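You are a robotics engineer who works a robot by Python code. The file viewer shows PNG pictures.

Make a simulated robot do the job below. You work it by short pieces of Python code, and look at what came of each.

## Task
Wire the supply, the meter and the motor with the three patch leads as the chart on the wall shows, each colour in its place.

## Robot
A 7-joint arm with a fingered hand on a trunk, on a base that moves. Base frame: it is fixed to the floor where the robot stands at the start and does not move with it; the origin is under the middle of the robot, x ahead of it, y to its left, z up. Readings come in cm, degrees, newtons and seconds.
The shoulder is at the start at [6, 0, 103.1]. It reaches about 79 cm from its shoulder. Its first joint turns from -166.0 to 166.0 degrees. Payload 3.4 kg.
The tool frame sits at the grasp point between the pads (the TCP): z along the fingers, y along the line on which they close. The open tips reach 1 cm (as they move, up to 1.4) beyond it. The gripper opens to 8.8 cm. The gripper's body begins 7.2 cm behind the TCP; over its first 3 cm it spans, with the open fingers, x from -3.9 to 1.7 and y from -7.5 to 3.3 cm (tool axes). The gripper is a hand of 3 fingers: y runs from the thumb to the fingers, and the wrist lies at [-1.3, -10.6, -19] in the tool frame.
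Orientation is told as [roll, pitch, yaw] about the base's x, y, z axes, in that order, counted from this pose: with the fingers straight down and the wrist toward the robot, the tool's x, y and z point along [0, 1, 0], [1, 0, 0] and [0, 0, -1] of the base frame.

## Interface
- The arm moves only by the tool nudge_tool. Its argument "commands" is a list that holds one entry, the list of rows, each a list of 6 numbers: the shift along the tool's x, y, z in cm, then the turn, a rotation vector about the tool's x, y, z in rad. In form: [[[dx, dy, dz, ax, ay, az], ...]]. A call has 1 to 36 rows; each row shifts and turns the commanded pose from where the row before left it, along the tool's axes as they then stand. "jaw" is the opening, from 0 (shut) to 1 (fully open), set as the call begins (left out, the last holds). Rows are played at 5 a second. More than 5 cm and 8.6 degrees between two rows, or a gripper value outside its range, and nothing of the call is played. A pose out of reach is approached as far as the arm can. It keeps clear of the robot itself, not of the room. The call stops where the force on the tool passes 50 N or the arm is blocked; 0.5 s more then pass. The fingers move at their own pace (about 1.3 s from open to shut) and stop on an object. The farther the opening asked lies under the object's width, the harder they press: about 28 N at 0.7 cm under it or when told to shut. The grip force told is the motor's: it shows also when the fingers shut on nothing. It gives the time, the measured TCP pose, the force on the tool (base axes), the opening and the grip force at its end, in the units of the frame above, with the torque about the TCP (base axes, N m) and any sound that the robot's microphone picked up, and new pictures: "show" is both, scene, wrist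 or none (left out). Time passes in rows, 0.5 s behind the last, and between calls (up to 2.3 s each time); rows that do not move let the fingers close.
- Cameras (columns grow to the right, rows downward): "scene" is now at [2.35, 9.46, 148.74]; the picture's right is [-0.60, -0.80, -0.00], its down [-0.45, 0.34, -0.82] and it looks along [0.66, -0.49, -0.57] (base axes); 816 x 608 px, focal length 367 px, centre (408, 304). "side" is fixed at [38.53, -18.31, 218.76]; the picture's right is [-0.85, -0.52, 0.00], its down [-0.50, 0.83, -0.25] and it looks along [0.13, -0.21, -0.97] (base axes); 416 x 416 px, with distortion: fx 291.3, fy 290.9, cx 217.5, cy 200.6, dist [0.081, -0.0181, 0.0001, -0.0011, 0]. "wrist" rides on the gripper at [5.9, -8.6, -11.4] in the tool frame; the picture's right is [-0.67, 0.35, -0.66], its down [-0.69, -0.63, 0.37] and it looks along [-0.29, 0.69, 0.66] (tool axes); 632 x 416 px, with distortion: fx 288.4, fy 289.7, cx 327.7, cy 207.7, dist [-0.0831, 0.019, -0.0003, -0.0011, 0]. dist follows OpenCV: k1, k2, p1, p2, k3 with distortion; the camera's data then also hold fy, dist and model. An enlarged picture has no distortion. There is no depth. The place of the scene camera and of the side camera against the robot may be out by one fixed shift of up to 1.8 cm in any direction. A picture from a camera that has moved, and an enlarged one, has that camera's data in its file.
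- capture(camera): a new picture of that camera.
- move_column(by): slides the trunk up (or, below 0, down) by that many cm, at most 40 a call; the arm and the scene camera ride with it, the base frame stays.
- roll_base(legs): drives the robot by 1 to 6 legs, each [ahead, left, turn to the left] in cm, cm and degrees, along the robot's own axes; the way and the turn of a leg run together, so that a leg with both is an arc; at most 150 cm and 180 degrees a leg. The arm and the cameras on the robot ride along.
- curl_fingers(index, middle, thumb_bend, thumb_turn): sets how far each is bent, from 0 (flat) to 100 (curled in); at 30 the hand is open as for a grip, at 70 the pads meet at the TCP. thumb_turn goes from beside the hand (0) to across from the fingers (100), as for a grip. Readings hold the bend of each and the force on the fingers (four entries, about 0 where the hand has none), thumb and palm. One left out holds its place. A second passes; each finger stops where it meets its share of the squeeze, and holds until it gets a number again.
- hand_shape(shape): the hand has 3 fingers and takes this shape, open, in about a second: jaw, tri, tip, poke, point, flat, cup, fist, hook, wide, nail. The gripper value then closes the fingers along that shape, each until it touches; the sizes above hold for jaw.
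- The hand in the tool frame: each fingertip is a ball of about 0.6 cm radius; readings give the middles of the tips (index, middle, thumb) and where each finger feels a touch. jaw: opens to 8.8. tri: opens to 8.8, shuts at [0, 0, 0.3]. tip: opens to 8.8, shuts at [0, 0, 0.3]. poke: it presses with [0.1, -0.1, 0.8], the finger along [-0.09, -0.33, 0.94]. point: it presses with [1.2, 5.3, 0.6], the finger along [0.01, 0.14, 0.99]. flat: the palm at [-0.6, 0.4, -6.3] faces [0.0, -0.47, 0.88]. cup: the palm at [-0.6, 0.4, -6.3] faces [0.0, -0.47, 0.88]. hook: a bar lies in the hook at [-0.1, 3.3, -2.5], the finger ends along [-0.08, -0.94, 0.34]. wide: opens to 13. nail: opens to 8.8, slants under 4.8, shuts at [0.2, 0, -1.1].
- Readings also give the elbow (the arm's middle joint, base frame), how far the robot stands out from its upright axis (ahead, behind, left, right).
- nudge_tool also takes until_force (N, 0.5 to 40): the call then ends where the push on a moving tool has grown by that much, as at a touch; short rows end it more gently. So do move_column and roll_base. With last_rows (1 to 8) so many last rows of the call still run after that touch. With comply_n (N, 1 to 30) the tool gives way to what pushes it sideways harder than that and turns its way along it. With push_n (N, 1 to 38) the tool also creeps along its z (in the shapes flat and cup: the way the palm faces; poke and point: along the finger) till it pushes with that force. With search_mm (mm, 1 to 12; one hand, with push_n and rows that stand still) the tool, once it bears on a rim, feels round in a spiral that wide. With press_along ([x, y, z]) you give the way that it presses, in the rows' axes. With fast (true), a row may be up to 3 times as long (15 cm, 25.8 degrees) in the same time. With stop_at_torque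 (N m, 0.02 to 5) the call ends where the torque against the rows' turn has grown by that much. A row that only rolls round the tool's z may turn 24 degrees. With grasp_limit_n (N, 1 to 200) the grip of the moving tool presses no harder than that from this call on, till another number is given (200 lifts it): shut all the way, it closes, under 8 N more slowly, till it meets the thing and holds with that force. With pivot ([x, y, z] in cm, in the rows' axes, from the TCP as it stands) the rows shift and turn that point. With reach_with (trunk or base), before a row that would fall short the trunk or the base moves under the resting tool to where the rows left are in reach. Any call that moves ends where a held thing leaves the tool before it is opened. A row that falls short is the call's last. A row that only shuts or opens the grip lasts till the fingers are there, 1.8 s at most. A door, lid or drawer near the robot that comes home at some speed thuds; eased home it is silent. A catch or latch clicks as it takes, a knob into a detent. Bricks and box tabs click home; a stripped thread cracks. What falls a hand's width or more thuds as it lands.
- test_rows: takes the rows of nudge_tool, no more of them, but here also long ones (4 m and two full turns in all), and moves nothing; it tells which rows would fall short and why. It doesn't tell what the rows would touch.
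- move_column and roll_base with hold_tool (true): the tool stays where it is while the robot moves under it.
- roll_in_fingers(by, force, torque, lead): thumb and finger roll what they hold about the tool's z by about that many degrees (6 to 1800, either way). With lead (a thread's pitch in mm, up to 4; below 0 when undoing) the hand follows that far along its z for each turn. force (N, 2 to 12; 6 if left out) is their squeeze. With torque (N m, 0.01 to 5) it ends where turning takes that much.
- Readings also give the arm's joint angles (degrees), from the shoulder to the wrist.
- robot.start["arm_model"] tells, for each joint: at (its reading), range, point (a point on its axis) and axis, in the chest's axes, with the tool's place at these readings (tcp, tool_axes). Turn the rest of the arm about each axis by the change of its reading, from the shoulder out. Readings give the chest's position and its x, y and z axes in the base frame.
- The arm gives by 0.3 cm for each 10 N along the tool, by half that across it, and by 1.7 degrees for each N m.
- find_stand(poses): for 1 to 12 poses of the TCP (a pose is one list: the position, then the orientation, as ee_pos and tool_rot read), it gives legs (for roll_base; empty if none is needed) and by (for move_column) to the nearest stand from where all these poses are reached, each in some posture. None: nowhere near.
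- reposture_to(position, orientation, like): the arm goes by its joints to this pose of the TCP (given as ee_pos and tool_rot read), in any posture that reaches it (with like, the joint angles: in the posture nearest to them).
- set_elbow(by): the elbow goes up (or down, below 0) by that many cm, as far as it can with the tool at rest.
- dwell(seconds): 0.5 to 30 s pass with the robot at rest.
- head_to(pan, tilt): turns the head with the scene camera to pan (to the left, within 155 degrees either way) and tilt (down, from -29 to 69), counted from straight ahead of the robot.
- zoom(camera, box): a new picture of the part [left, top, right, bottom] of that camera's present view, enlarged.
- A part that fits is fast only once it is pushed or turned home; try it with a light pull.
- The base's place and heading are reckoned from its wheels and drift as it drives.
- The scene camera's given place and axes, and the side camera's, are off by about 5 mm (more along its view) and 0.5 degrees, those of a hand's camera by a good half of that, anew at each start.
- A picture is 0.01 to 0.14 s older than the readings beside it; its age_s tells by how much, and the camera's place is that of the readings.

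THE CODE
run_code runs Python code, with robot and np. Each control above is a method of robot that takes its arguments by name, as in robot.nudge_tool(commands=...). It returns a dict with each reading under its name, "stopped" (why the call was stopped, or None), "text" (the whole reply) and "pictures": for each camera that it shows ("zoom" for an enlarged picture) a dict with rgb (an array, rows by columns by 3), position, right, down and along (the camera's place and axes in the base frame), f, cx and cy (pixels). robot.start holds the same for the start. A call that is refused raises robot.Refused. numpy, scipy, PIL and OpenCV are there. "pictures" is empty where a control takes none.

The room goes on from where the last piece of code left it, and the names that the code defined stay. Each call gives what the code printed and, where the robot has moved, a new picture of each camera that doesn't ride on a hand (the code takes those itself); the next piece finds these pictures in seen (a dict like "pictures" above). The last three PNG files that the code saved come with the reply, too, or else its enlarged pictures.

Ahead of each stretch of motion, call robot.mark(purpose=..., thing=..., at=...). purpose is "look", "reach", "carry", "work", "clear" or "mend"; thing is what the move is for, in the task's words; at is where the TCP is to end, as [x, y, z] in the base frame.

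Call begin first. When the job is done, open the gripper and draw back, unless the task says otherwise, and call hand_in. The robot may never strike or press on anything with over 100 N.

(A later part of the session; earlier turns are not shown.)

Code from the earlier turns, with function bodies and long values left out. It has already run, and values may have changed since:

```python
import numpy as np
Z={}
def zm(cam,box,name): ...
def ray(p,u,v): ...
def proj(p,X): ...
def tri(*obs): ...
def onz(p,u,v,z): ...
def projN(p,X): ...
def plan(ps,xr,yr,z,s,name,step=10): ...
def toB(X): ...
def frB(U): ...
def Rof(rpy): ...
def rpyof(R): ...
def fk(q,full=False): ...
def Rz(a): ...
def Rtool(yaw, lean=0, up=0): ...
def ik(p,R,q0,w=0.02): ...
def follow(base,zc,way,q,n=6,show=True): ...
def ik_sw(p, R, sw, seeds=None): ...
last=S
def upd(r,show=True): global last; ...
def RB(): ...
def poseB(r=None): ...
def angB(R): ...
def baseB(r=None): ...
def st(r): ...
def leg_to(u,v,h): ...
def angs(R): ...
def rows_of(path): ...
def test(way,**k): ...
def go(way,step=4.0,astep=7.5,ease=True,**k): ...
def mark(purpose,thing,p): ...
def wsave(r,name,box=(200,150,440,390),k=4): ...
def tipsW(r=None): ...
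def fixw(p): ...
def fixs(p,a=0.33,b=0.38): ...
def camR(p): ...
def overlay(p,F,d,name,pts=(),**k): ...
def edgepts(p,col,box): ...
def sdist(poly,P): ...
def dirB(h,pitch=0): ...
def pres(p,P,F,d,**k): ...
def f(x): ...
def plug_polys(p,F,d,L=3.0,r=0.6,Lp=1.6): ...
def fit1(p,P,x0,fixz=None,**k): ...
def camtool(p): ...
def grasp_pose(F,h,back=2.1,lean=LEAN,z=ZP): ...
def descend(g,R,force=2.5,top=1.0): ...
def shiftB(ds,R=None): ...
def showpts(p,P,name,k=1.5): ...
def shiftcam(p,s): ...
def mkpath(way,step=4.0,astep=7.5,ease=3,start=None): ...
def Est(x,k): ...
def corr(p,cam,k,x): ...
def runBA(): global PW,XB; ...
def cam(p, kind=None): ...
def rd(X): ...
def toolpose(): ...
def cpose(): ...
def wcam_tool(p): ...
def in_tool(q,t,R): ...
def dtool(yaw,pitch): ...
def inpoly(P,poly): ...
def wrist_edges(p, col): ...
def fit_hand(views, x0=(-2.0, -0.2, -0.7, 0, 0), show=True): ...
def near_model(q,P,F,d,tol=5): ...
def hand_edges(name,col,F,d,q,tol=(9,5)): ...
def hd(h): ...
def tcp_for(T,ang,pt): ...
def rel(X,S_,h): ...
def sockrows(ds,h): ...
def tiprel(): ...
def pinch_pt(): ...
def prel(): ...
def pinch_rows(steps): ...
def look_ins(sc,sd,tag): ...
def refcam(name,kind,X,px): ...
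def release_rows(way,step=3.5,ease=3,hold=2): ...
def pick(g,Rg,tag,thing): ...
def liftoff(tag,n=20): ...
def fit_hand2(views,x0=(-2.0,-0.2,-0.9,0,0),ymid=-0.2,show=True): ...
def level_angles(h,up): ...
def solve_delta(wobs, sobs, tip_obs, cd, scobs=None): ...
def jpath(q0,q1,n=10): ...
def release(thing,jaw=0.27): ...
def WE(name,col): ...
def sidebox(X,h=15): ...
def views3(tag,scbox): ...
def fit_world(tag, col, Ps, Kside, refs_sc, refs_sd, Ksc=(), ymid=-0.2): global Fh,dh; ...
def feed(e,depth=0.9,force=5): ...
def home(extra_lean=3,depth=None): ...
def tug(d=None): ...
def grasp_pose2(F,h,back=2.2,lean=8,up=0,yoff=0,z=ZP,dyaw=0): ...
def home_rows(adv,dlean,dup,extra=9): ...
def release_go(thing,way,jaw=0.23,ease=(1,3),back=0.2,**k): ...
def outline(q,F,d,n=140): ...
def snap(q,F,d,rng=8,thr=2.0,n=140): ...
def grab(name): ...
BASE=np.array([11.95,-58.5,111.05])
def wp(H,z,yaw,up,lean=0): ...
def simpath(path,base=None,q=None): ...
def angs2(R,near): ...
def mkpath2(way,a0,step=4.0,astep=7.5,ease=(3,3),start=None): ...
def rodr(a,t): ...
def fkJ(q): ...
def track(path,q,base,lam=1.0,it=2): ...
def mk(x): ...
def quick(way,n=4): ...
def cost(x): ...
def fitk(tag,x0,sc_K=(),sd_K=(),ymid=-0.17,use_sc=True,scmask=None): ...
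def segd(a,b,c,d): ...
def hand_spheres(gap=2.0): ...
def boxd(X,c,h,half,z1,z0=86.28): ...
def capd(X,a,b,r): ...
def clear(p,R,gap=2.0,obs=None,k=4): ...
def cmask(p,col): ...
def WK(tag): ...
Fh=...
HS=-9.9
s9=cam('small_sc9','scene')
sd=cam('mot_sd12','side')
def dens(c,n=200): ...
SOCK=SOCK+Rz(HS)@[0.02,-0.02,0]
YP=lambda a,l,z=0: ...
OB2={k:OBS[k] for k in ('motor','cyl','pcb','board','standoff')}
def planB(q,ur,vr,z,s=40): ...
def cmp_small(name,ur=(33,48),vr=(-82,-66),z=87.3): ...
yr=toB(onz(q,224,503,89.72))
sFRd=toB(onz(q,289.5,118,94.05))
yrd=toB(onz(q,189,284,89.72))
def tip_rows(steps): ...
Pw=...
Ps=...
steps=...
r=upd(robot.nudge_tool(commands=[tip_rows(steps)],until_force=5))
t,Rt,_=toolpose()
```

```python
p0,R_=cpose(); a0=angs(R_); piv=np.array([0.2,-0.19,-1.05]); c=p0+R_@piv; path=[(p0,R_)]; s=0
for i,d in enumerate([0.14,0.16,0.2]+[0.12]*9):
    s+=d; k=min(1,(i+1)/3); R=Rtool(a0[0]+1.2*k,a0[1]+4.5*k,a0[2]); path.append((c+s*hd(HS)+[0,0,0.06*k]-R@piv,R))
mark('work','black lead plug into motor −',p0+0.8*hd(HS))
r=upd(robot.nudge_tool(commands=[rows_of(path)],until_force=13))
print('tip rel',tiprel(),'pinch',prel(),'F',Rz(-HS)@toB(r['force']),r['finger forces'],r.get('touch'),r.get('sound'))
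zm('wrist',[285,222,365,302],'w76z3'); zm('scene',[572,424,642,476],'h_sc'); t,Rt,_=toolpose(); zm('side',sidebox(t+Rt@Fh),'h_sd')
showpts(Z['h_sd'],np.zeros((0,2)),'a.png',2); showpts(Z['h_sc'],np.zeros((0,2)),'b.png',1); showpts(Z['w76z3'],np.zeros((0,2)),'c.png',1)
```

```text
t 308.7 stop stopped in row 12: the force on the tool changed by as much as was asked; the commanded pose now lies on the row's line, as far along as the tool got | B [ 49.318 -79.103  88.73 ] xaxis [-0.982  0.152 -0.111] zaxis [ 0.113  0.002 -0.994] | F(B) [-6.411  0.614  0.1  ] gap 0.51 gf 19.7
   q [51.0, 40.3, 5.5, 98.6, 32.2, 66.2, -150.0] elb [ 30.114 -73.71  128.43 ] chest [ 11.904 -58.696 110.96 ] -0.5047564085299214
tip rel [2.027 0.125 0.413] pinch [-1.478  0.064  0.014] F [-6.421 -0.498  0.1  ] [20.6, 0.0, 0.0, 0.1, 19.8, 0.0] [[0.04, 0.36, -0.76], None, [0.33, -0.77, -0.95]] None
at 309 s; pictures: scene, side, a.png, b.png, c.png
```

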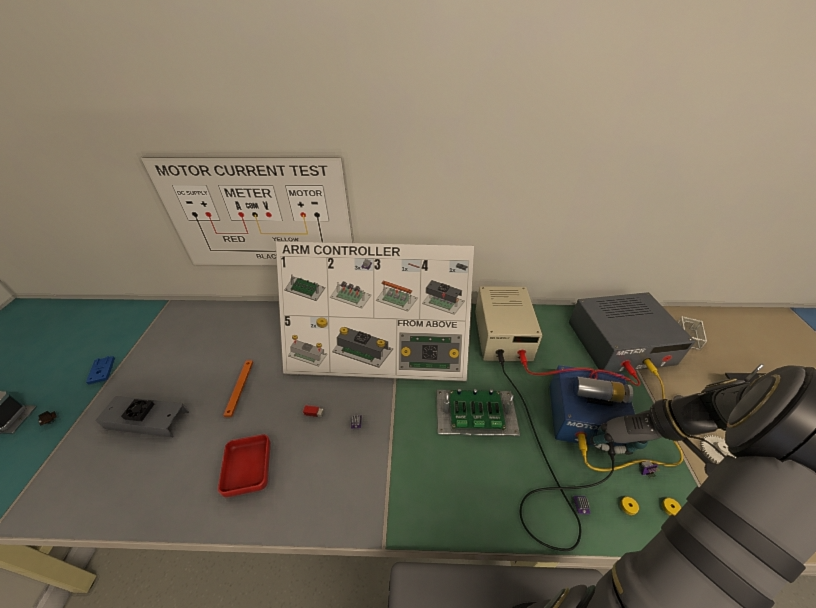

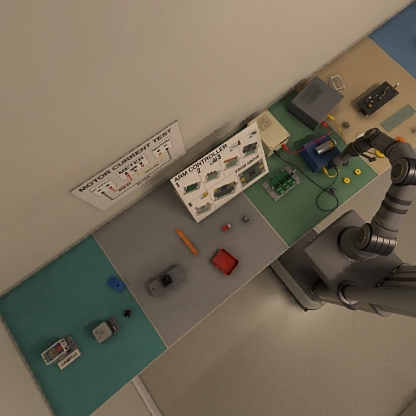

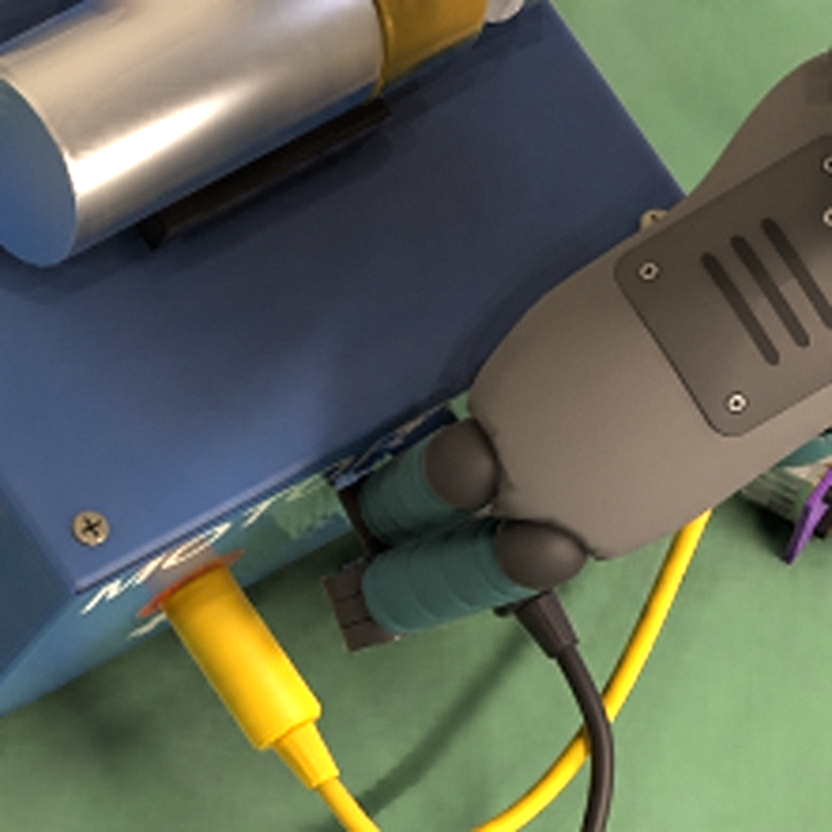

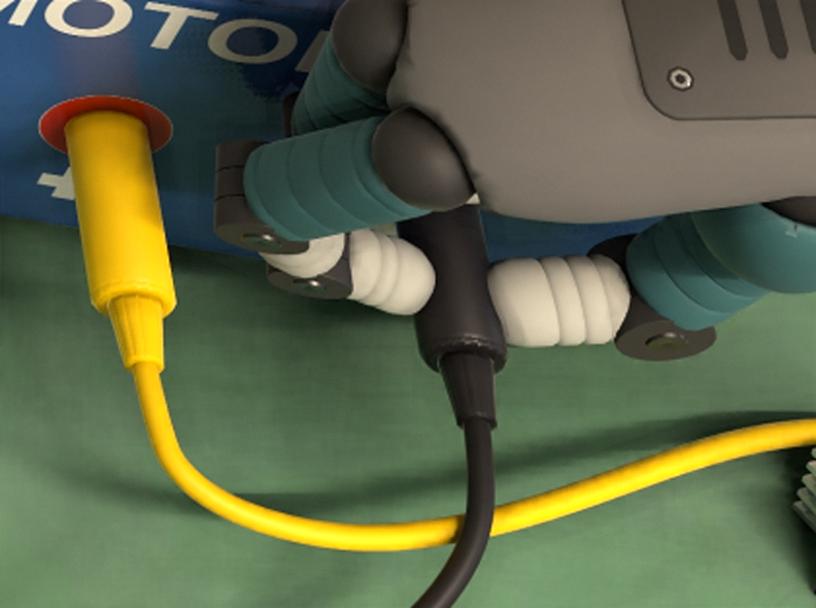

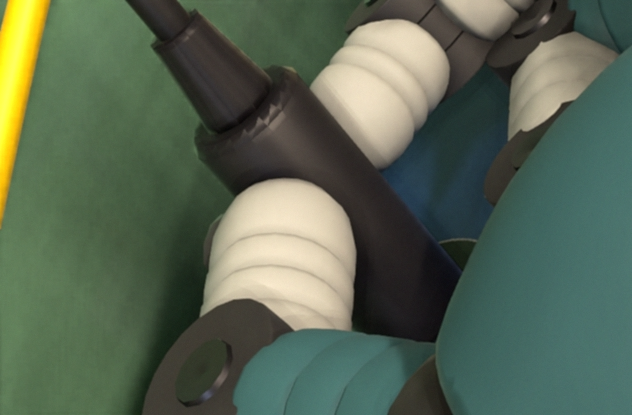

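```python
q=refcam('h_sc','scene',frB(yr),(145,371)); print('relief end (head)',rel(toB(onz(q,477,425,89.72)),SOCK,HS),'yellow',rel(yr,SOCK,HS))
q=refcam('h_sd','side',frB(yrd),(162,391)); print('relief end (side)',rel(toB(onz(q,282,325,89.72)),SOCK,HS),'yellow',rel(yrd,SOCK,HS))
mark('work','black lead plug in motor −, light pull',cpose()[0]-0.6*hd(HS))
tug(0.62)
zm('scene',[572,424,642,476],'h_sc'); showpts(Z['h_sc'],np.zeros((0,2)),'b.png',1)
zm('scene',[620,445,690,497],'small_sc15'); showpts(Z['small_sc15'],np.zeros((0,2)),'a.png',1)
```

```text
relief end (head) [-3.942  0.135  0.02 ] yellow [-4.017  5.002  0.02 ]
relief end (side) [-3.94   0.104  0.02 ] yellow [-3.981  4.974  0.02 ]
pull [ 3.768 -0.63   0.52 ] pinch [-1.75   0.059  0.049]
at 310 s; pictures: scene, side, b.png, small_sc15.png, a.png
```

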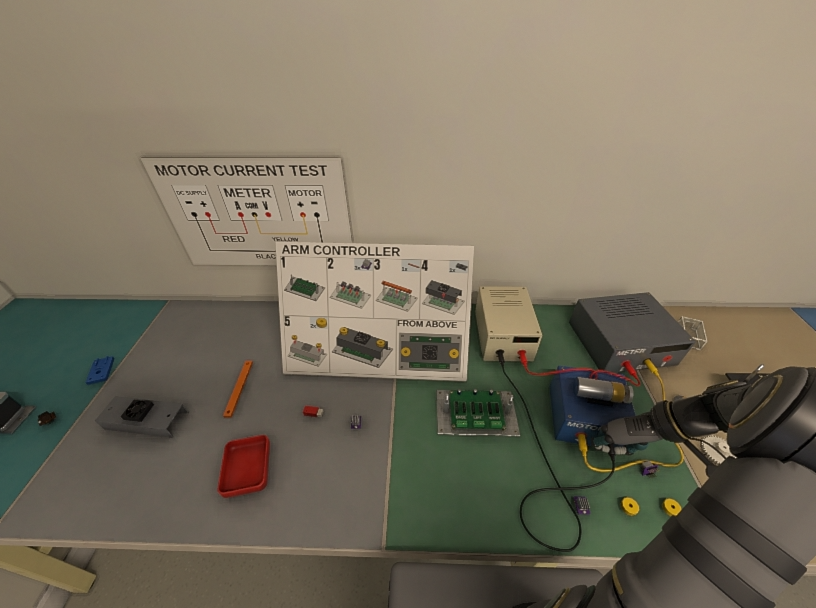

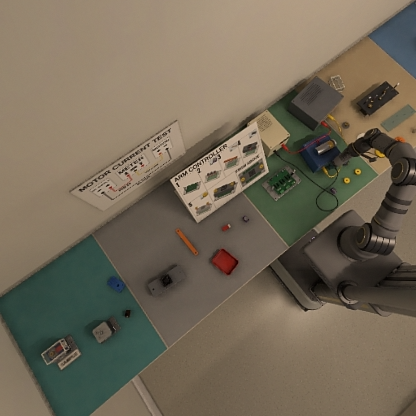

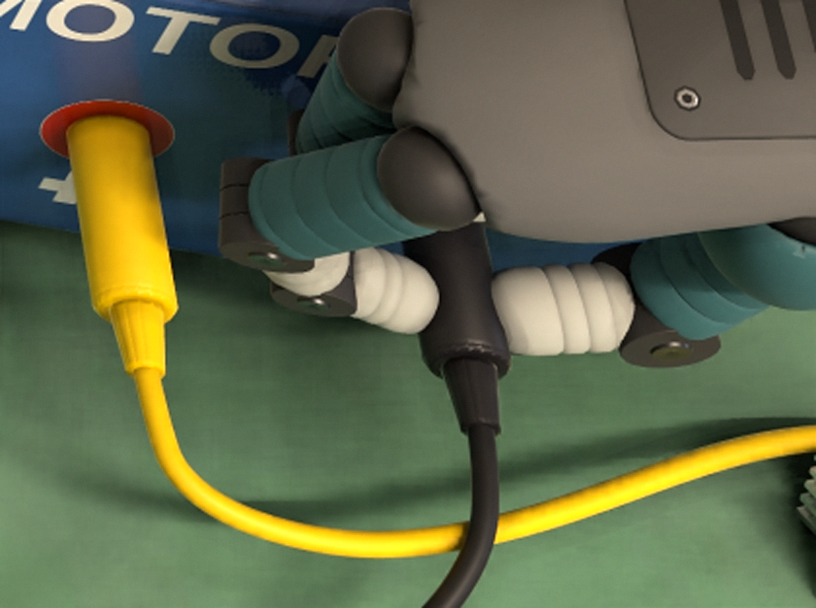

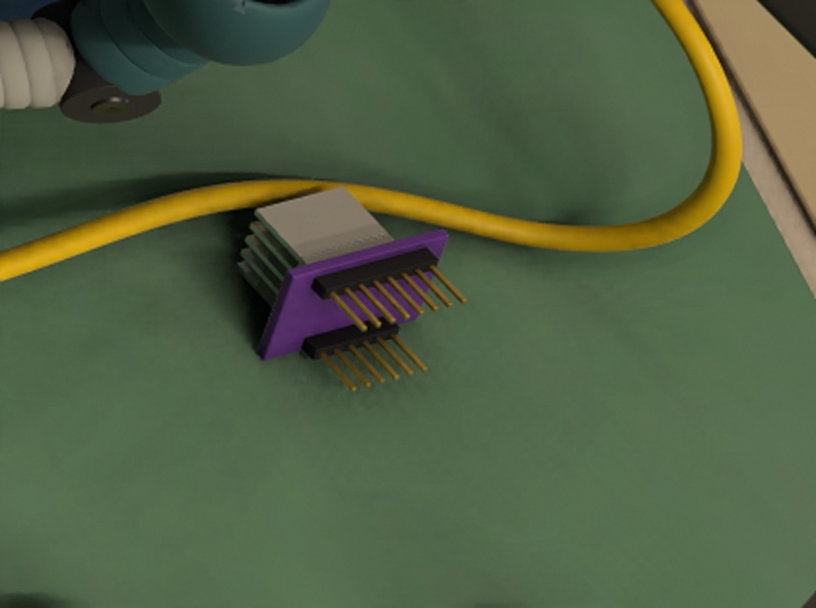

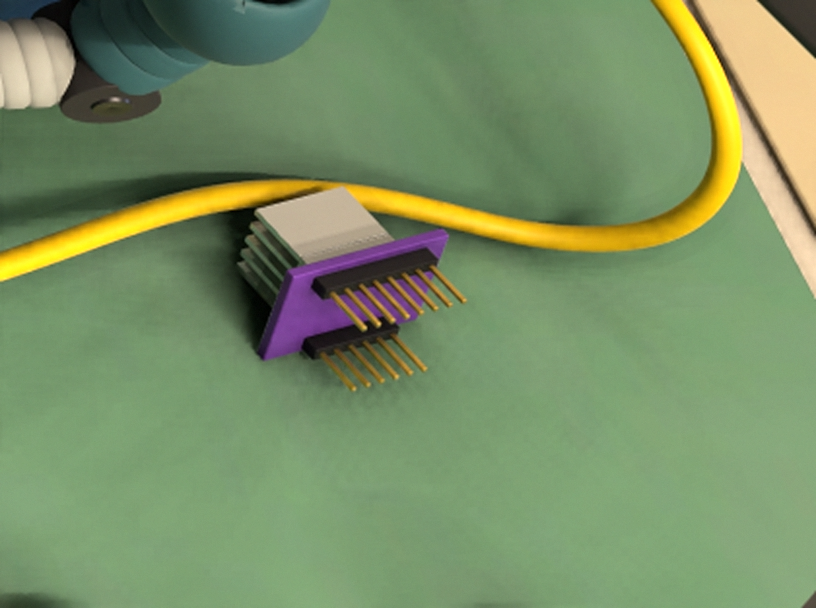

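```python
zm('scene',[562,490,602,520],'p1_sc'); showpts(Z['p1_sc'],np.zeros((0,2)),'a.png',1)
zm('side',[326,182,342,198],'p1_sd'); showpts(Z['p1_sd'],np.zeros((0,2)),'b.png',2)
zm('wrist',[150,300,330,415],'p2_w'); showpts(Z['p2_w'],np.zeros((0,2)),'c.png',1.3)
```

```text
at 310 s; pictures: b.png, p2_w.png, c.png
```

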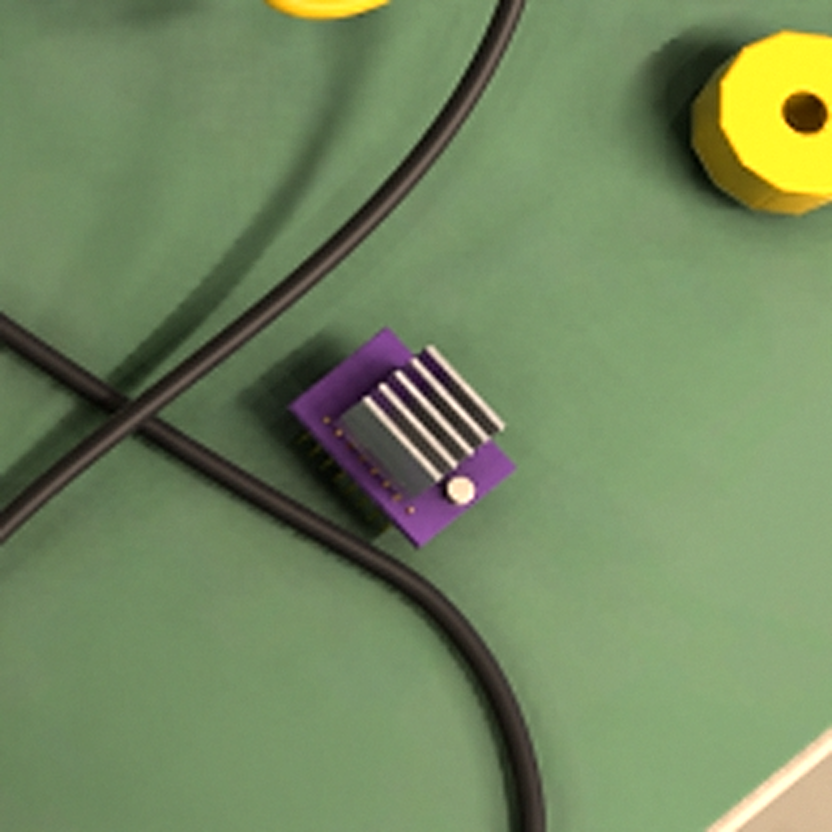

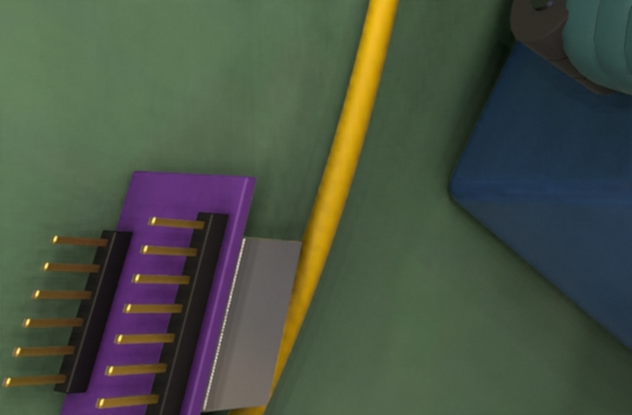

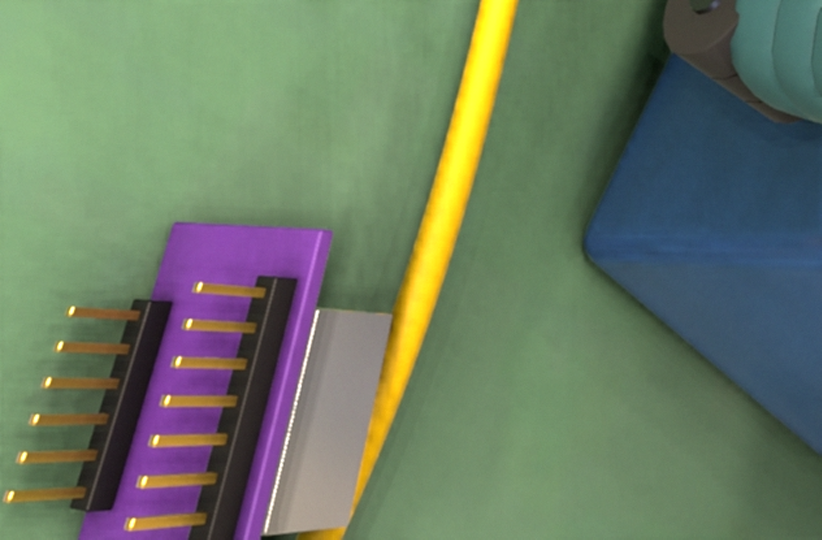

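```python
cs=cam('small_sc15','scene'); cw=cam('p2_w','wrist')
T={}
for nm,a,b in [('UL_under',(293,277),(247,177)),('LL_under',(267,358),(135,172)),('hsTopUL',(256,211),(301,241)),('hsTopUR',(342,188),(268,406)),('hsBaseUL',(303,262),(245,238)),('pinU1',(363,328),(151,221)),('pinL1',(354,389),(54,240)),('pinL6',(425,369),(6,381))]:
    X,e=tri((cs,*a),(cw,*b)); T[nm]=toB(X); print(nm,T[nm].round(2),e)
zU=T['UL_under'][2]; print('UR_under',toB(onz(cs,448,238,zU)))
# yellow cable near the part
cur_w=dens(np.array([(383,0),(360,100),(330,195),(305,270),(283,350)],float))
for px in [(0,263),(70,238),(140,215),(210,198),(280,191)]:
    best=min((tri((cs,*px),(cw,*b)) for b in cur_w),key=lambda x:x[1][0]); print('yellow',toB(best[0]).round(2),best[1])
for px in [(420,210),(500,228),(580,238),(660,231)]: print('yellow on bench',toB(onz(cs,*px,86.5)).round(2))
# original pose, from the stand-2 picture
for nm,px in dict(c1=(557,383),c2=(604,423),c3=(645,372)).items(): print(nm,toB(onz(s9,*px,87.35)).round(2))
for nm,px in dict(c1=(704,360),c2=(704,448),c3=(773,455)).items(): print(nm,toB(onz(sd,px[0]/2,px[1]/2,87.35)).round(2))
print('nut2',toB(onz(s9,644,520,87.5)),'nut1',toB(onz(s9,434,511,87.5)))
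showpts(Z['p1_sc'],np.zeros((0,2)),'a.png',1)
```

```text
UL_under [ 46.11 -84.67  88.25] [0.07, 0.07]
LL_under [ 45.64 -84.81  86.42] [0.06, 0.06]
hsTopUL [ 47.41 -84.93  87.66] [0.07, 0.07]
hsTopUR [ 47.83 -86.47  87.65] [0.09, 0.09]
hsBaseUL [ 46.54 -85.16  87.91] [0.11, 0.11]
pinU1 [ 45.35 -85.39  88.22] [0.06, 0.06]
pinL1 [ 45.05 -85.74  86.75] [0.07, 0.07]
pinL6 [ 45.36 -86.96  86.78] [0.06, 0.06]
UR_under [ 46.688 -87.316  88.246]
yellow [ 47.49 -81.44  86.32] [0.42, 0.42]
yellow [ 47.07 -81.92  87.57] [0.17, 0.17]
yellow [ 46.86 -82.58  88.46] [0.0, 0.0]
yellow [ 47.29 -83.96  88.16] [0.0, 0.0]
yellow [ 47.48 -85.18  88.03] [0.0, 0.0]
yellow on bench [ 47.93 -88.24  86.5 ]
yellow on bench [ 47.66 -89.37  86.5 ]
yellow on bench [ 47.53 -90.56  86.5 ]
yellow on bench [ 47.66 -91.88  86.5 ]
c1 [ 44.55 -85.05  87.35]
c2 [ 43.21 -86.35  87.35]
c3 [ 45.03 -88.29  87.35]
c1 [ 46.45 -86.93  87.35]
c2 [ 44.52 -85.02  87.35]
c3 [ 43.15 -86.42  87.35]
nut2 [ 39.99  -86.778  87.5  ] nut1 [ 40.075 -79.767  87.5  ]
at 310 s; pictures: a.png
```

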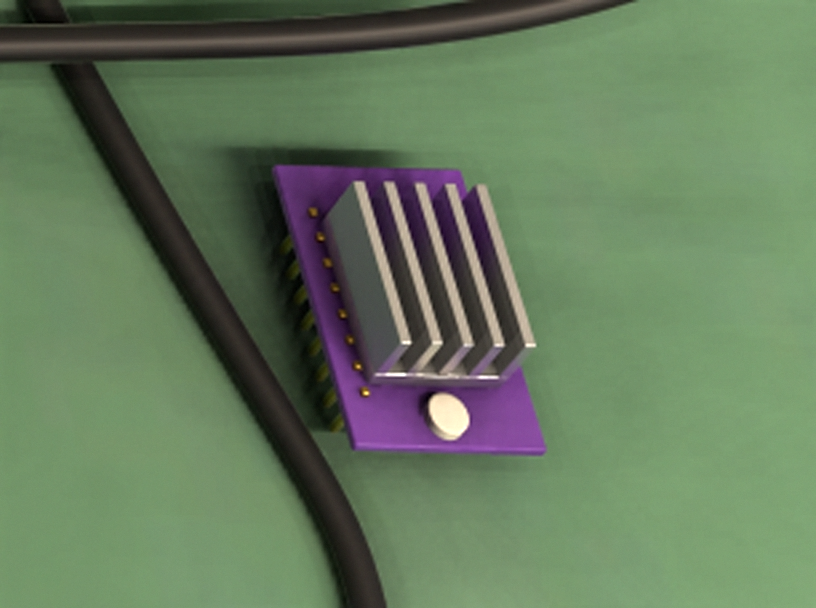

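```python
Hh=14.0; ph=np.radians(104.5); zv=np.array([0,0,1.])
wdir=-np.cos(ph)*hd(Hh)+np.sin(ph)*zv; ndir=np.sin(ph)*hd(Hh)+np.cos(ph)*zv
UE=(T['UL_under']+np.array([46.72,-87.29,88.25]))/2-[0,0,0.06]; PC=UE+0.08*ndir-0.965*wdir; print('board centre',PC,wdir,ndir)
PIN2=np.array([0.2,0.0,-1.07])
def cyld(X,c,r,z1): 
    e=np.array([np.linalg.norm(X[:2]-np.array(c))-r,X[2]-z1]); return np.linalg.norm(np.maximum(e,0))+min(e.max(),0)
YC=[YP(-4,5),YP(-5.3,4.8),YP(-6.1,3.0,-.1),YP(-5.6,0,-.45),np.array([46.86,-82.58,88.46]),np.array([47.5,-85.2,87.8]),np.array([47.8,-88.2,86.7]),np.array([47.55,-90.6,86.5]),np.array([47.9,-92.5,86.5])]
OB3={k:OB2[k] for k in ('motor','cyl','yplug')}
OB3['ycable']=lambda X:min(capd(X,a,b,0.2) for a,b in zip(YC[:-1],YC[1:]))
OB3['bplug']=lambda X:min(capd(X,YP(0,0),YP(-2.5,0),0.62),capd(X,YP(-3,0),YP(-6.2,0.3),0.3),capd(X,YP(-6.2,0.3),(42.3,-73,88),0.2))
OB3['nut1']=lambda X:cyld(X,(40.0,-79.7),1.4,87.6); OB3['nut2']=lambda X:cyld(X,(39.9,-86.7),1.4,87.6)
OB3['bench']=lambda X:X[2]-86.28 if X[0]>33 else 9
OB3['purple1']=lambda X:cyld(X,(40.1,-71.7),1.7,88.5)
def poseP(P,A): return np.array(P)-Rtool(*A)@PIN2
P0=PC+0.55*wdir; A0=(-76,12,0); A1=(-48,-48,0)
P1=np.array([43.9,-86.2,86.28+1.55]); P2=P1+1.0*hd(-48-90)-[0,0,0.6]
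for nm,P,A,gp in (('grasp',P0,A0,3.4),('touch',P1,A1,2.5),('end',P2,A1,2.5),('open',P2,A1,3.6)): print(nm,P.round(2),clear(poseP(P,A),Rtool(*A),gap=gp,obs=OB3,k=5))
p,R=cpose()
way=[(p,angs(R)),((47.5,-79.5,97),(78,6,0)),((47,-83,102),(5,6,0)),(poseP(P0,A0)+[0,0,6],A0),(poseP(P0,A0),A0),(poseP(P0+[-0.8,0,1.6],(-66,-10,0)),(-66,-10,0)),(poseP(P1+[0,0,1],A1),A1),(poseP(P2,A1),A1)]
q=follow(BASE[:2],BASE[2],way,np.array(last['joint angles']),n=12)
for sw in (-15,0,15,30):
    for P,A in ((P0,A0),(P2,A1)):
        for x in ik_sw(poseP(P,A)-BASE,Rtool(*A),sw): print(sw,A,x.round(0),(fk(x,True)[2][3]+BASE).round(0))
```

```text
board centre [ 46.256 -86.02   87.234] [0.243 0.061 0.968] [ 0.939  0.234 -0.25 ]
grasp [ 46.39 -85.99  87.77] [('thumb', 'ycable', -0.04), ('index', 'ycable', 0.42), ('index', 'bench', 0.81), ('camera', 'motor', 0.86), ('thumb', 'bench', 0.88)]
touch [ 43.9  -86.2   87.83] [('middle', 'bench', 0.66), ('thumb', 'bench', 0.94), ('index', 'bench', 0.94), ('thumb', 'nut2', 0.99), ('middle', 'nut2', 0.99)]
end [ 43.16 -86.87  87.23] [('thumb', 'nut2', 0.05), ('middle', 'bench', 0.06), ('thumb', 'bench', 0.34), ('index', 'bench', 0.34), ('middle', 'nut2', 0.52)]
open [ 43.16 -86.87  87.23] [('middle', 'bench', 0.06), ('thumb', 'nut2', 0.29), ('thumb', 'bench', 0.34), ('index', 'bench', 0.34), ('middle', 'nut2', 0.52)]
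[ 49.139 -78.991  88.732] [81.315  6.356  1.101] err 0.00 q [  52.   40.    5.   99.   32.   66. -151.] elb [ 30. -74. 129.] wr [ 47. -90. 108.]
[ 47.5 -79.5  97. ] [78.  6.  0.] err 0.00 q [  53.   26.    4.  102.   32.   74. -144.] elb [ 27. -70. 133.] wr [ 45. -90. 116.]
[ 47. -83. 102.] [5. 6. 0.] err 0.00 q [ 53.   1.  -1. 126.  50.  38. -97.] elb [ 20. -62. 137.] wr [ 36. -83. 121.]
[ 45.984 -86.088  92.761] [-76.  12.   0.] err 0.00 q [ 11.  20. -21. 125. -61.  31.  95.] elb [ 29. -62. 135.] wr [ 46. -75. 112.]
[ 45.984 -86.088  86.761] [-76.  12.   0.] err 0.00 q [  8.  32. -24. 124. -71.  23. 111.] elb [ 34. -62. 131.] wr [ 46. -75. 106.]
[ 45.579 -85.991  88.278] [-66. -10.   0.] err 0.00 q [  61.   21.   15.  137. -153.   18.  172.] elb [ 25. -69. 134.] wr [ 37. -78. 107.]
[ 44.391 -85.757  87.965] [-48. -48.   0.] err 0.00 q [ 135.   71.   59.  125. -164.   -9.  128.] elb [  3. -79. 118.] wr [ 26. -88. 100.]
[ 43.648 -86.427  86.365] [-48. -48.   0.] err 0.00 q [ 134.   74.   57.  123. -164.  -11.  126.] elb [  2. -79. 117.] wr [ 25. -89.  98.]
-15 (-76, 12, 0) [  4.  33. -28. 124. -68.  21. 110.] [ 35. -61. 131.]
-15 (-48, -48, 0) [  57.   46.  -19.  123.  106.   67. -100.] [ 29. -77. 127.]
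0 (-76, 12, 0) [ 31.  30.   0. 124. -83.  33. 116.] [ 32. -67. 132.]
0 (-48, -48, 0) [  76.   44.    0.  123.   98.   55. -103.] [ 23. -78. 128.]
15 (-76, 12, 0) [ 57.  33.  28. 124. -92.  45. 117.] [ 28. -72. 131.]
15 (-48, -48, 0) [  96.   46.   19.  123.   90.   43. -104.] [ 17. -79. 127.]
30 (-76, 12, 0) [  76.   42.   48.  124. -100.   58.  115.] [ 25. -76. 129.]
30 (-48, -48, 0) [ 112.   53.   36.  123.   80.   31. -102.] [ 11. -80. 125.]
at 310 s; pictures: none, as the robot has not moved
```

```python
def ik_near(p,R,q0):
    return ik(p-BASE,R,np.array(q0,float),w=0.002)[0]
def jshow(q0,q1,gap=2.5,n=10):
    for s in np.linspace(0,1,n+1):
        a_,B,P=fk(q0+(q1-q0)*s,True); p=a_+BASE; print('  ',(p+B@PIN2).round(1),angs(B).round(0),'elb',(P[3]+BASE).round(0),'wr',(P[5]+BASE).round(0),clear(p,B,gap=gap,obs=OB3,k=2))
for sw0,sw1 in ((0,0),(10,-10)):
    qa=ik_sw(poseP(P0+[-0.3,0,4],A0)-BASE,Rtool(*A0),sw0)[0]
    qb=[x for x in ik_sw(poseP(P1+[0,0,3.5],A1)-BASE,Rtool(*A1),sw1)][0]; qb=qb.copy()
    if qb[5]>0: qb[4]-=180; qb[5]*=-1; qb[6]+=180
    qb=ik_near(poseP(P1+[0,0,3.5],A1),Rtool(*A1),qb); print(qa.round(0),qb.round(0)); jshow(qa,qb)
fs=robot.find_stand(poses=[[float(x) for x in np.r_[frB(poseP(P,A)),rpyof(RB()@Rtool(*A))]] for P,A in ((P0,A0),(P2,A1))]); print(fs['text'])
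```

```text
[ 31.  22.   0. 126. -74.  34. 105.] [ 75.  34.   0. 127. -83. -54.  83.]
   [ 46.1 -86.   91.8] [-76.  12.  -0.] elb [ 29. -65. 134.] wr [ 46. -75. 110.] [('thumb', 'ycable', 2.81), ('thenar', 'motor', 3.67)]
   [ 46.2 -86.3  90.2] [-73.   8.  -4.] elb [ 29. -66. 134.] wr [ 44. -77. 109.] [('thumb', 'ycable', 1.86), ('index', 'ycable', 2.39)]
   [ 46.2 -86.5  88.9] [-70.   3.  -7.] elb [ 29. -67. 133.] wr [ 43. -79. 108.] [('index', 'ycable', 1.2), ('thumb', 'ycable', 1.3)]
   [ 46.2 -86.6  88. ] [-67.  -3. -10.] elb [ 28. -68. 133.] wr [ 41. -81. 107.] [('index', 'ycable', 0.13), ('index', 'bench', 0.63)]
   [ 46.1 -86.5  87.4] [-63.  -9. -11.] elb [ 28. -70. 133.] wr [ 39. -82. 107.] [('index', 'ycable', -0.56), ('index', 'bench', -0.05)]
   [ 46.  -86.4  87.2] [-60. -16. -12.] elb [ 27. -71. 132.] wr [ 37. -84. 106.] [('index', 'ycable', -0.81), ('index', 'bench', -0.31)]
   [ 45.9 -86.3  87.3] [-56. -22. -12.] elb [ 27. -72. 132.] wr [ 35. -85. 105.] [('index', 'ycable', -0.68), ('index', 'bench', -0.14)]
   [ 45.6 -86.2  87.8] [-53. -29. -10.] elb [ 26. -73. 132.] wr [ 33. -86. 104.] [('index', 'ycable', -0.1), ('index', 'bench', 0.44)]
   [ 45.2 -86.2  88.7] [-51. -36.  -8.] elb [ 25. -74. 131.] wr [ 31. -87. 104.] [('index', 'ycable', 0.93), ('index', 'bench', 1.43)]
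   [ 44.7 -86.1  89.8] [-49. -42.  -4.] elb [ 24. -75. 131.] wr [ 28. -87. 103.] [('index', 'ycable', 2.25), ('middle', 'bench', 2.64)]
   [ 43.9 -86.2  91.3] [-48. -48.   0.] elb [ 23. -75. 131.] wr [ 26. -88. 102.] [('thumb', 'nut2', 3.57), ('middle', 'nut2', 3.85)]
[ 55.  24.  26. 126. -82.  42. 108.] [ 58.  36. -16. 127. -79. -62.  85.]
   [ 46.1 -86.   91.8] [-76.  12.  -0.] elb [ 27. -69. 134.] wr [ 46. -75. 110.] [('thumb', 'ycable', 2.81), ('thenar', 'motor', 3.67)]
   [ 46.2 -85.9  89.7] [-73.   7.  -5.] elb [ 27. -69. 133.] wr [ 44. -77. 109.] [('thumb', 'ycable', 1.37), ('index', 'ycable', 1.78)]
   [ 46.3 -85.7  88.2] [-70.   2.  -9.] elb [ 27. -70. 133.] wr [ 43. -79. 108.] [('index', 'ycable', 0.23), ('thumb', 'ycable', 0.65)]
   [ 46.4 -85.5  87.1] [-67.  -5. -12.] elb [ 27. -70. 133.] wr [ 41. -81. 107.] [('index', 'ycable', -0.65), ('index', 'bench', -0.41)]
   [ 46.4 -85.3  86.4] [-63. -11. -14.] elb [ 27. -71. 132.] wr [ 39. -82. 106.] [('index', 'bench', -1.14), ('index', 'ycable', -0.48)]
   [ 46.4 -85.2  86.2] [-59. -18. -14.] elb [ 27. -72. 132.] wr [ 37. -83. 105.] [('index', 'bench', -1.35), ('middle', 'bench', -0.82)]
   [ 46.3 -85.2  86.5] [-56. -25. -14.] elb [ 27. -72. 132.] wr [ 35. -85. 104.] [('index', 'bench', -1.05), ('middle', 'bench', -0.7)]
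   [ 46.  -85.3  87.2] [-53. -31. -12.] elb [ 27. -73. 131.] wr [ 33. -86. 104.] [('index', 'ycable', -0.65), ('index', 'bench', -0.28)]
   [ 45.5 -85.5  88.2] [-51. -37.  -9.] elb [ 27. -73. 131.] wr [ 31. -87. 103.] [('index', 'ycable', 0.19), ('middle', 'bench', 0.92)]
   [ 44.8 -85.8  89.6] [-49. -43.  -5.] elb [ 27. -74. 131.] wr [ 29. -87. 103.] [('index', 'ycable', 1.87), ('middle', 'bench', 2.36)]
   [ 43.9 -86.2  91.3] [-48. -48.   0.] elb [ 27. -74. 130.] wr [ 26. -88. 102.] [('thumb', 'nut2', 3.57), ('middle', 'nut2', 3.85)]
legs: []
by: 0.0
at 310 s; pictures: scene, side
```

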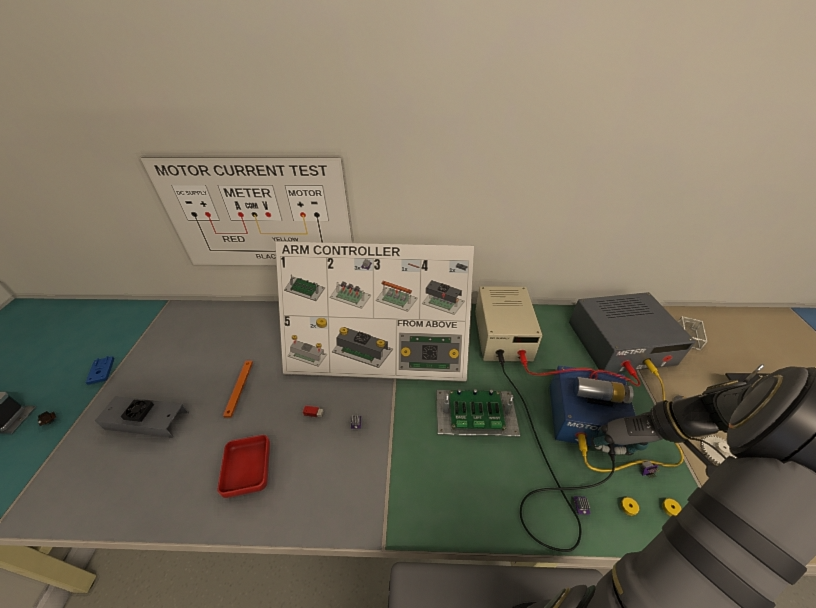

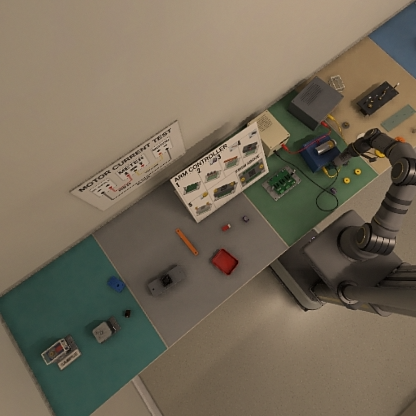

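```python
def rollpath(qa,A1,n=16,dup=0,zl=2.3):
    qb=[x for x in ik_sw(poseP(P1+[0,0,1.5],A1)-BASE,Rtool(*A1),0)][0].copy()
    if qb[5]>0: qb[4]-=180; qb[5]*=-1; qb[6]+=180
    out=[]
    for s in np.linspace(0,1,n+1):
        a=angs(fk(qa+(qb-qa)*s)[1]); a[2]+=dup*np.sin(np.pi*s)
        P=(P0+[-0.3,0,1.5])*(1-s)+(P1+[0,0,1.5])*s+[0,0,(zl-1.5)*np.sin(np.pi*s)]
        out.append((poseP(P,a),Rtool(*a)))
    return out
for sw in (-10,0,10):
    qa=ik_sw(poseP(P0+[-0.3,0,1.5],A0)-BASE,Rtool(*A0),sw)[0]
    for dup in (-4,0,4):
        path=rollpath(qa,A1,dup=dup); q=qa; Q=[qa]
        for pp,RR in path[1:]: q,e=ik(pp-BASE,RR,q); Q.append(q)
        Q=np.array(Q); Q2,E=track(path,qa,BASE,lam=2.0,it=4)
        print(sw,dup,qa.round(0),'->',Q[-1].round(0),'maxstep',np.abs(np.diff(Q,axis=0)).max().round(0),'| dls',Q2[-1].round(0),np.abs(np.diff(Q2,axis=0)).max().round(0),E.max().round(2))
path=rollpath(ik_sw(poseP(P0+[-0.3,0,1.5],A0)-BASE,Rtool(*A0),0)[0],A1)
for pp,RR in path[::2]: print((pp+RR@PIN2).round(1),angs(RR).round(0),clear(pp,RR,gap=2.5,obs=OB3,k=2))
```

```text
-10 -4 [ 11.  28. -21. 125. -70.  26. 108.] -> [139.  77.  64. 126. -29.  10. -10.] maxstep 12.0 | dls [138.  76.  63. 126. -24.  10. -14.] 12.0 0.03
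-10 0 [ 11.  28. -21. 125. -70.  26. 108.] -> [140.  80.  65. 126. -42.  12.   2.] maxstep 14.0 | dls [140.  79.  65. 126. -39.  11.  -2.] 14.0 0.05
-10 4 [ 11.  28. -21. 125. -70.  26. 108.] -> [143.  86.  68. 126. -60.  16.  16.] maxstep 18.0 | dls [143.  87.  68. 126. -63.  17.  18.] 18.0 0.18
0 -4 [ 31.  26.   0. 125. -80.  33. 113.] -> [140.  79.  65. 126. -39.  11.  -1.] maxstep 12.0 | dls [139.  78.  64. 126. -33.  11.  -6.] 12.0 0.02
0 0 [ 31.  26.   0. 125. -80.  33. 113.] -> [141.  82.  66. 126. -48.  13.   6.] maxstep 12.0 | dls [140.  81.  65. 126. -44.  12.   3.] 12.0 0.04
0 4 [ 31.  26.   0. 125. -80.  33. 113.] -> [143.  86.  68. 126. -60.  16.  16.] maxstep 15.0 | dls [143.  86.  68. 126. -60.  16.  16.] 15.0 0.13
10 -4 [ 51.  28.  22. 125. -87.  42. 114.] -> [141.  82.  66. 126. -50.  13.   8.] maxstep 10.0 | dls [141.  81.  66. 126. -46.  13.   5.] 11.0 0.01
10 0 [ 51.  28.  22. 125. -87.  42. 114.] -> [142.  84.  67. 126. -55.  15.  12.] maxstep 9.0 | dls [141.  83.  66. 126. -52.  14.  10.] 10.0 0.02
10 4 [ 51.  28.  22. 125. -87.  42. 114.] -> [143.  87.  68. 126. -61.  17.  17.] maxstep 11.0 | dls [143.  86.  68. 126. -61.  16.  16.] 11.0 0.07
[ 46.1 -86.   89.3] [-76.  12.  -0.] [('thumb', 'ycable', 0.81), ('index', 'ycable', 1.65)]
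[ 45.8 -86.   89.6] [-73.   7.  -6.] [('thumb', 'ycable', 1.63), ('index', 'ycable', 1.81)]
[ 45.5 -86.   89.8] [-69.   0. -11.] [('index', 'ycable', 1.96), ('thumb', 'ycable', 2.28)]
[ 45.3 -86.1  90. ] [-64.  -7. -15.] [('index', 'ycable', 2.05), ('index', 'bench', 2.42)]
[ 45.  -86.1  90.1] [-59. -16. -16.] [('index', 'ycable', 2.08), ('index', 'bench', 2.43)]
[ 44.7 -86.1  90. ] [-55. -25. -15.] [('index', 'ycable', 2.08), ('index', 'bench', 2.44)]
[ 44.4 -86.1  89.9] [-51. -33. -12.] [('index', 'ycable', 2.12), ('index', 'bench', 2.44)]
[ 44.2 -86.2  89.6] [-49. -41.  -7.] [('index', 'ycable', 2.21), ('middle', 'bench', 2.34)]
[ 43.9 -86.2  89.3] [-48. -48.  -0.] [('thumb', 'nut2', 1.92), ('middle', 'nut2', 2.07)]
at 310 s; pictures: none, as the robot has not moved
```

```python
for A in ((104,0,0),(104,6,0),(104,6,5),(104,-6,0)):
    print(A,clear(poseP(P0,A),Rtool(*A),gap=3.3,obs=OB3,k=5))
Pe=np.array([43.6,-86.6,87.23])
for A,P in (((104,4,0),P0),((120,4,0),Pe),((128,4,0),Pe),((135,4,0),Pe),((128,15,0),Pe)):
    print(A,clear(poseP(P,A),Rtool(*A),gap=3.3,obs=OB3,k=3))
    for sw in (10,25,40):
        for x in ik_sw(poseP(P,A)-BASE,Rtool(*A),sw): print('   ',sw,x.round(0),(fk(x,True)[2][3]+BASE).round(0))
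```

```text
(104, 0, 0) [('middle', 'ycable', -0.49), ('index', 'ycable', 0.31), ('thumb', 'ycable', 0.5), ('index', 'bench', 0.82), ('thumb', 'bench', 0.88)]
(104, 6, 0) [('middle', 'ycable', -0.35), ('index', 'ycable', 0.41), ('thumb', 'ycable', 0.5), ('index', 'bench', 0.81), ('thumb', 'bench', 0.88)]
(104, 6, 5) [('middle', 'ycable', -0.07), ('thumb', 'ycable', 0.3), ('index', 'ycable', 0.42), ('thumb', 'bench', 0.67), ('index', 'bench', 1.01)]
(104, -6, 0) [('middle', 'ycable', -0.62), ('index', 'ycable', 0.19), ('thumb', 'ycable', 0.5), ('index', 'bench', 0.82), ('thumb', 'bench', 0.88)]
(104, 4, 0) [('middle', 'ycable', -0.4), ('index', 'ycable', 0.39), ('thumb', 'ycable', 0.5)]
    10 [  59.   55.   12.   76.    9.   81. -158.] [ 31. -78. 123.]
    25 [  70.   59.   30.   76.   -5.   81. -149.] [ 28. -80. 122.]
    40 [  79.   65.   45.   76.  -18.   83. -141.] [ 25. -82. 120.]
(120, 4, 0) [('index', 'bench', 0.28), ('thumb', 'bench', 0.34), ('index', 'nut2', 1.25)]
    10 [  58.   55.   12.   78.    0.   84. -170.] [ 31. -78. 123.]
    25 [  70.   59.   30.   78.  -13.   85. -161.] [ 28. -80. 122.]
    40 [  79.   65.   45.   78.  -26.   87. -153.] [ 25. -82. 120.]
(128, 4, 0) [('index', 'bench', 0.28), ('thumb', 'bench', 0.34), ('index', 'nut2', 0.93)]
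    25 [  68.   59.   29.   77.  -16.   86. -166.] [ 29. -80. 122.]
    40 [  77.   65.   45.   77.  -29.   90. -158.] [ 26. -82. 120.]
(135, 4, 0) [('index', 'bench', 0.28), ('thumb', 'bench', 0.34), ('index', 'nut2', 0.63)]
    25 [  66.   59.   29.   78.  -19.   87. -170.] [ 29. -80. 122.]
    40 [  76.   65.   45.   78.  -32.   91. -162.] [ 27. -82. 120.]
(128, 15, 0) [('index', 'bench', 0.27), ('thumb', 'bench', 0.34), ('index', 'nut2', 0.95)]
    40 [  81.   65.   45.   78.  -23.   88. -168.] [ 24. -82. 120.]
at 310 s; pictures: none, as the robot has not moved
```

```python
A0=(104,8,5); pre=poseP(P0+[0,0,4.0],A0)
p,R=cpose(); p_up=p+[0,0,3.6]-0.6*hd(HS)
qa=ik_near(p_up,R,last['joint angles']); qb=ik_sw(pre-BASE,Rtool(*A0),28)[0]; print(qa.round(0),qb.round(0)); jshow(qa,qb,gap=3.3)
for dz in (0,1,2,3,3.6): print(dz,clear(p+[0,0,dz]-0.6*dz/3.6*hd(HS),R,gap=1.8 if dz<2.5 else 3.3,obs=OB3,k=3))
print(clear(poseP(P0,A0),Rtool(*A0),gap=3.3,obs=OB3,k=5))
```

```text
[  52.   34.    5.  101.   32.   70. -149.] [  74.   58.   34.   74.   -2.   89. -151.]
   [ 48.2 -78.9  93.4] [81.  6.  1.] elb [ 29. -72. 131.] wr [ 46. -90. 111.] [('middle', 'motor', 0.89), ('thumb', 'motor', 1.75)]
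   [ 48.1 -79.2  93. ] [85.  6.  2.] elb [ 29. -73. 130.] wr [ 47. -90. 111.] [('middle', 'motor', 1.01), ('thumb', 'motor', 1.57)]
   [ 48.  -79.5  92.8] [88.  6.  2.] elb [ 29. -74. 129.] wr [ 47. -91. 110.] [('middle', 'motor', 1.17), ('thumb', 'motor', 1.47)]
   [ 47.9 -80.   92.5] [91.  5.  3.] elb [ 29. -75. 128.] wr [ 48. -92. 110.] [('middle', 'motor', 1.26), ('thumb', 'motor', 1.4)]
   [ 47.8 -80.6  92.3] [93.  6.  4.] elb [ 29. -76. 128.] wr [ 48. -92. 110.] [('middle', 'motor', 1.26), ('thumb', 'motor', 1.41)]
   [ 47.7 -81.2  92.2] [96.  6.  4.] elb [ 29. -77. 127.] wr [ 49. -93. 109.] [('middle', 'motor', 1.3), ('index', 'bplug', 1.44)]
   [ 47.5 -82.   92. ] [98.  6.  5.] elb [ 28. -77. 126.] wr [ 49. -94. 109.] [('middle', 'motor', 1.35), ('index', 'bplug', 1.5)]
   [ 47.3 -82.8  91.9] [100.   6.   5.] elb [ 28. -78. 125.] wr [ 49. -95. 109.] [('middle', 'motor', 1.42), ('index', 'bplug', 1.75)]
   [ 47.1 -83.8  91.8] [102.   7.   5.] elb [ 28. -79. 124.] wr [ 49. -96. 109.] [('middle', 'motor', 1.6), ('index', 'bplug', 2.12)]
   [ 46.8 -84.8  91.8] [103.   7.   5.] elb [ 27. -80. 124.] wr [ 49. -97. 109.] [('middle', 'motor', 2.01), ('index', 'ycable', 2.63)]
   [ 46.4 -86.   91.8] [104.   8.   5.] elb [ 26. -81. 123.] wr [ 48. -98. 109.] [('middle', 'motor', 2.55), ('index', 'ycable', 2.95)]
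0 [('middle', 'motor', 0.16), ('thumb', 'bplug', 0.21), ('index', 'yplug', 0.46)]
1 [('middle', 'motor', 0.32), ('thumb', 'bplug', 0.55), ('index', 'bplug', 0.77)]
2 [('middle', 'motor', 0.49), ('thumb', 'bplug', 1.27), ('index', 'bplug', 1.43)]
3 [('middle', 'motor', 0.67), ('thumb', 'motor', 1.65), ('index', 'motor', 1.91)]
3.6 [('middle', 'motor', 0.89), ('thumb', 'motor', 1.75), ('index', 'motor', 2.01)]
[('middle', 'ycable', -0.03), ('thumb', 'ycable', 0.3), ('index', 'ycable', 0.45), ('thumb', 'bench', 0.67), ('index', 'bench', 1.01)]
at 310 s; pictures: none, as the robot has not moved
```

```python
p,R=cpose(); F=(Rz(-HS)@toB(last['force']))[0]; up=np.array([0,0,1.])
p1=p+max(0,F)/30*hd(HS)
path=[(p,R),(p1,R),(p1,R),(p1+0.8*up-0.1*hd(HS),R),(p1+2.3*up-0.45*hd(HS),R),(p1+3.6*up-0.8*hd(HS),R)]
mark('clear','black lead',path[-1][0])
r=upd(robot.nudge_tool(commands=[rows_of(path)],jaw=0.2,grasp_limit_n=5)); print(r['finger forces'])
mark('mend','stand the tipped purple part up again',poseP(P0,A0))
r=upd(robot.reposture_to(position=[float(x) for x in frB(pre)],orientation=[float(x) for x in rpyof(RB()@Rtool(*A0))],like=[float(x) for x in qb]))
print(cpose()[0],pre,angs(cpose()[1]),r['fingertips'])
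zm('wrist',[215,215,375,320],'p2_w2'); zm('scene',[590,420,680,487],'p2_sc2'); zm('side',[325,140,365,180],'p2_sd2')
showpts(Z['p2_w2'],np.zeros((0,2)),'a.png',1.4); showpts(Z['p2_sc2'],np.zeros((0,2)),'b.png',1); showpts(Z['p2_sd2'],np.zeros((0,2)),'c.png',2)
```

```text
t 311.1 stop None | B [ 48.274 -78.903  92.19 ] xaxis [-0.982  0.152 -0.111] zaxis [ 0.113  0.002 -0.994] | F(B) [-0.049 -0.445  0.1  ] gap 1.79 gf 0.1
   q [51.9, 33.6, 5.4, 101.8, 31.7, 69.6, -148.6] elb [ 28.915 -72.342 130.77 ] chest [ 11.823 -58.534 110.81 ] -0.5101121309164824
[0.0, 0.1, 0.0, 0.0, 0.0, 0.0]
t 312.5 stop None | B [ 46.722 -85.863  90.74 ] xaxis [-0.963 -0.23  -0.14 ] zaxis [ 0.115  0.122 -0.986] | F(B) [ 0.83  -0.226  0.5  ] gap 1.79 gf 0.0
   q [72.9, 57.4, 33.6, 73.9, -1.5, 89.1, -150.8] elb [ 26.642 -80.667 122.62 ] chest [ 11.82  -58.556 110.84 ] -0.5101121309164824
[ 46.773 -85.82   90.726] [ 46.704 -85.815  90.738] [104.29    8.071   5.187] [[0.11, 1.49, -1.04], [-0.69, -0.34, -3.99], [0.3, -1.57, -1.2]]
at 312 s; pictures: scene, side, a.png, b.png, c.png
```

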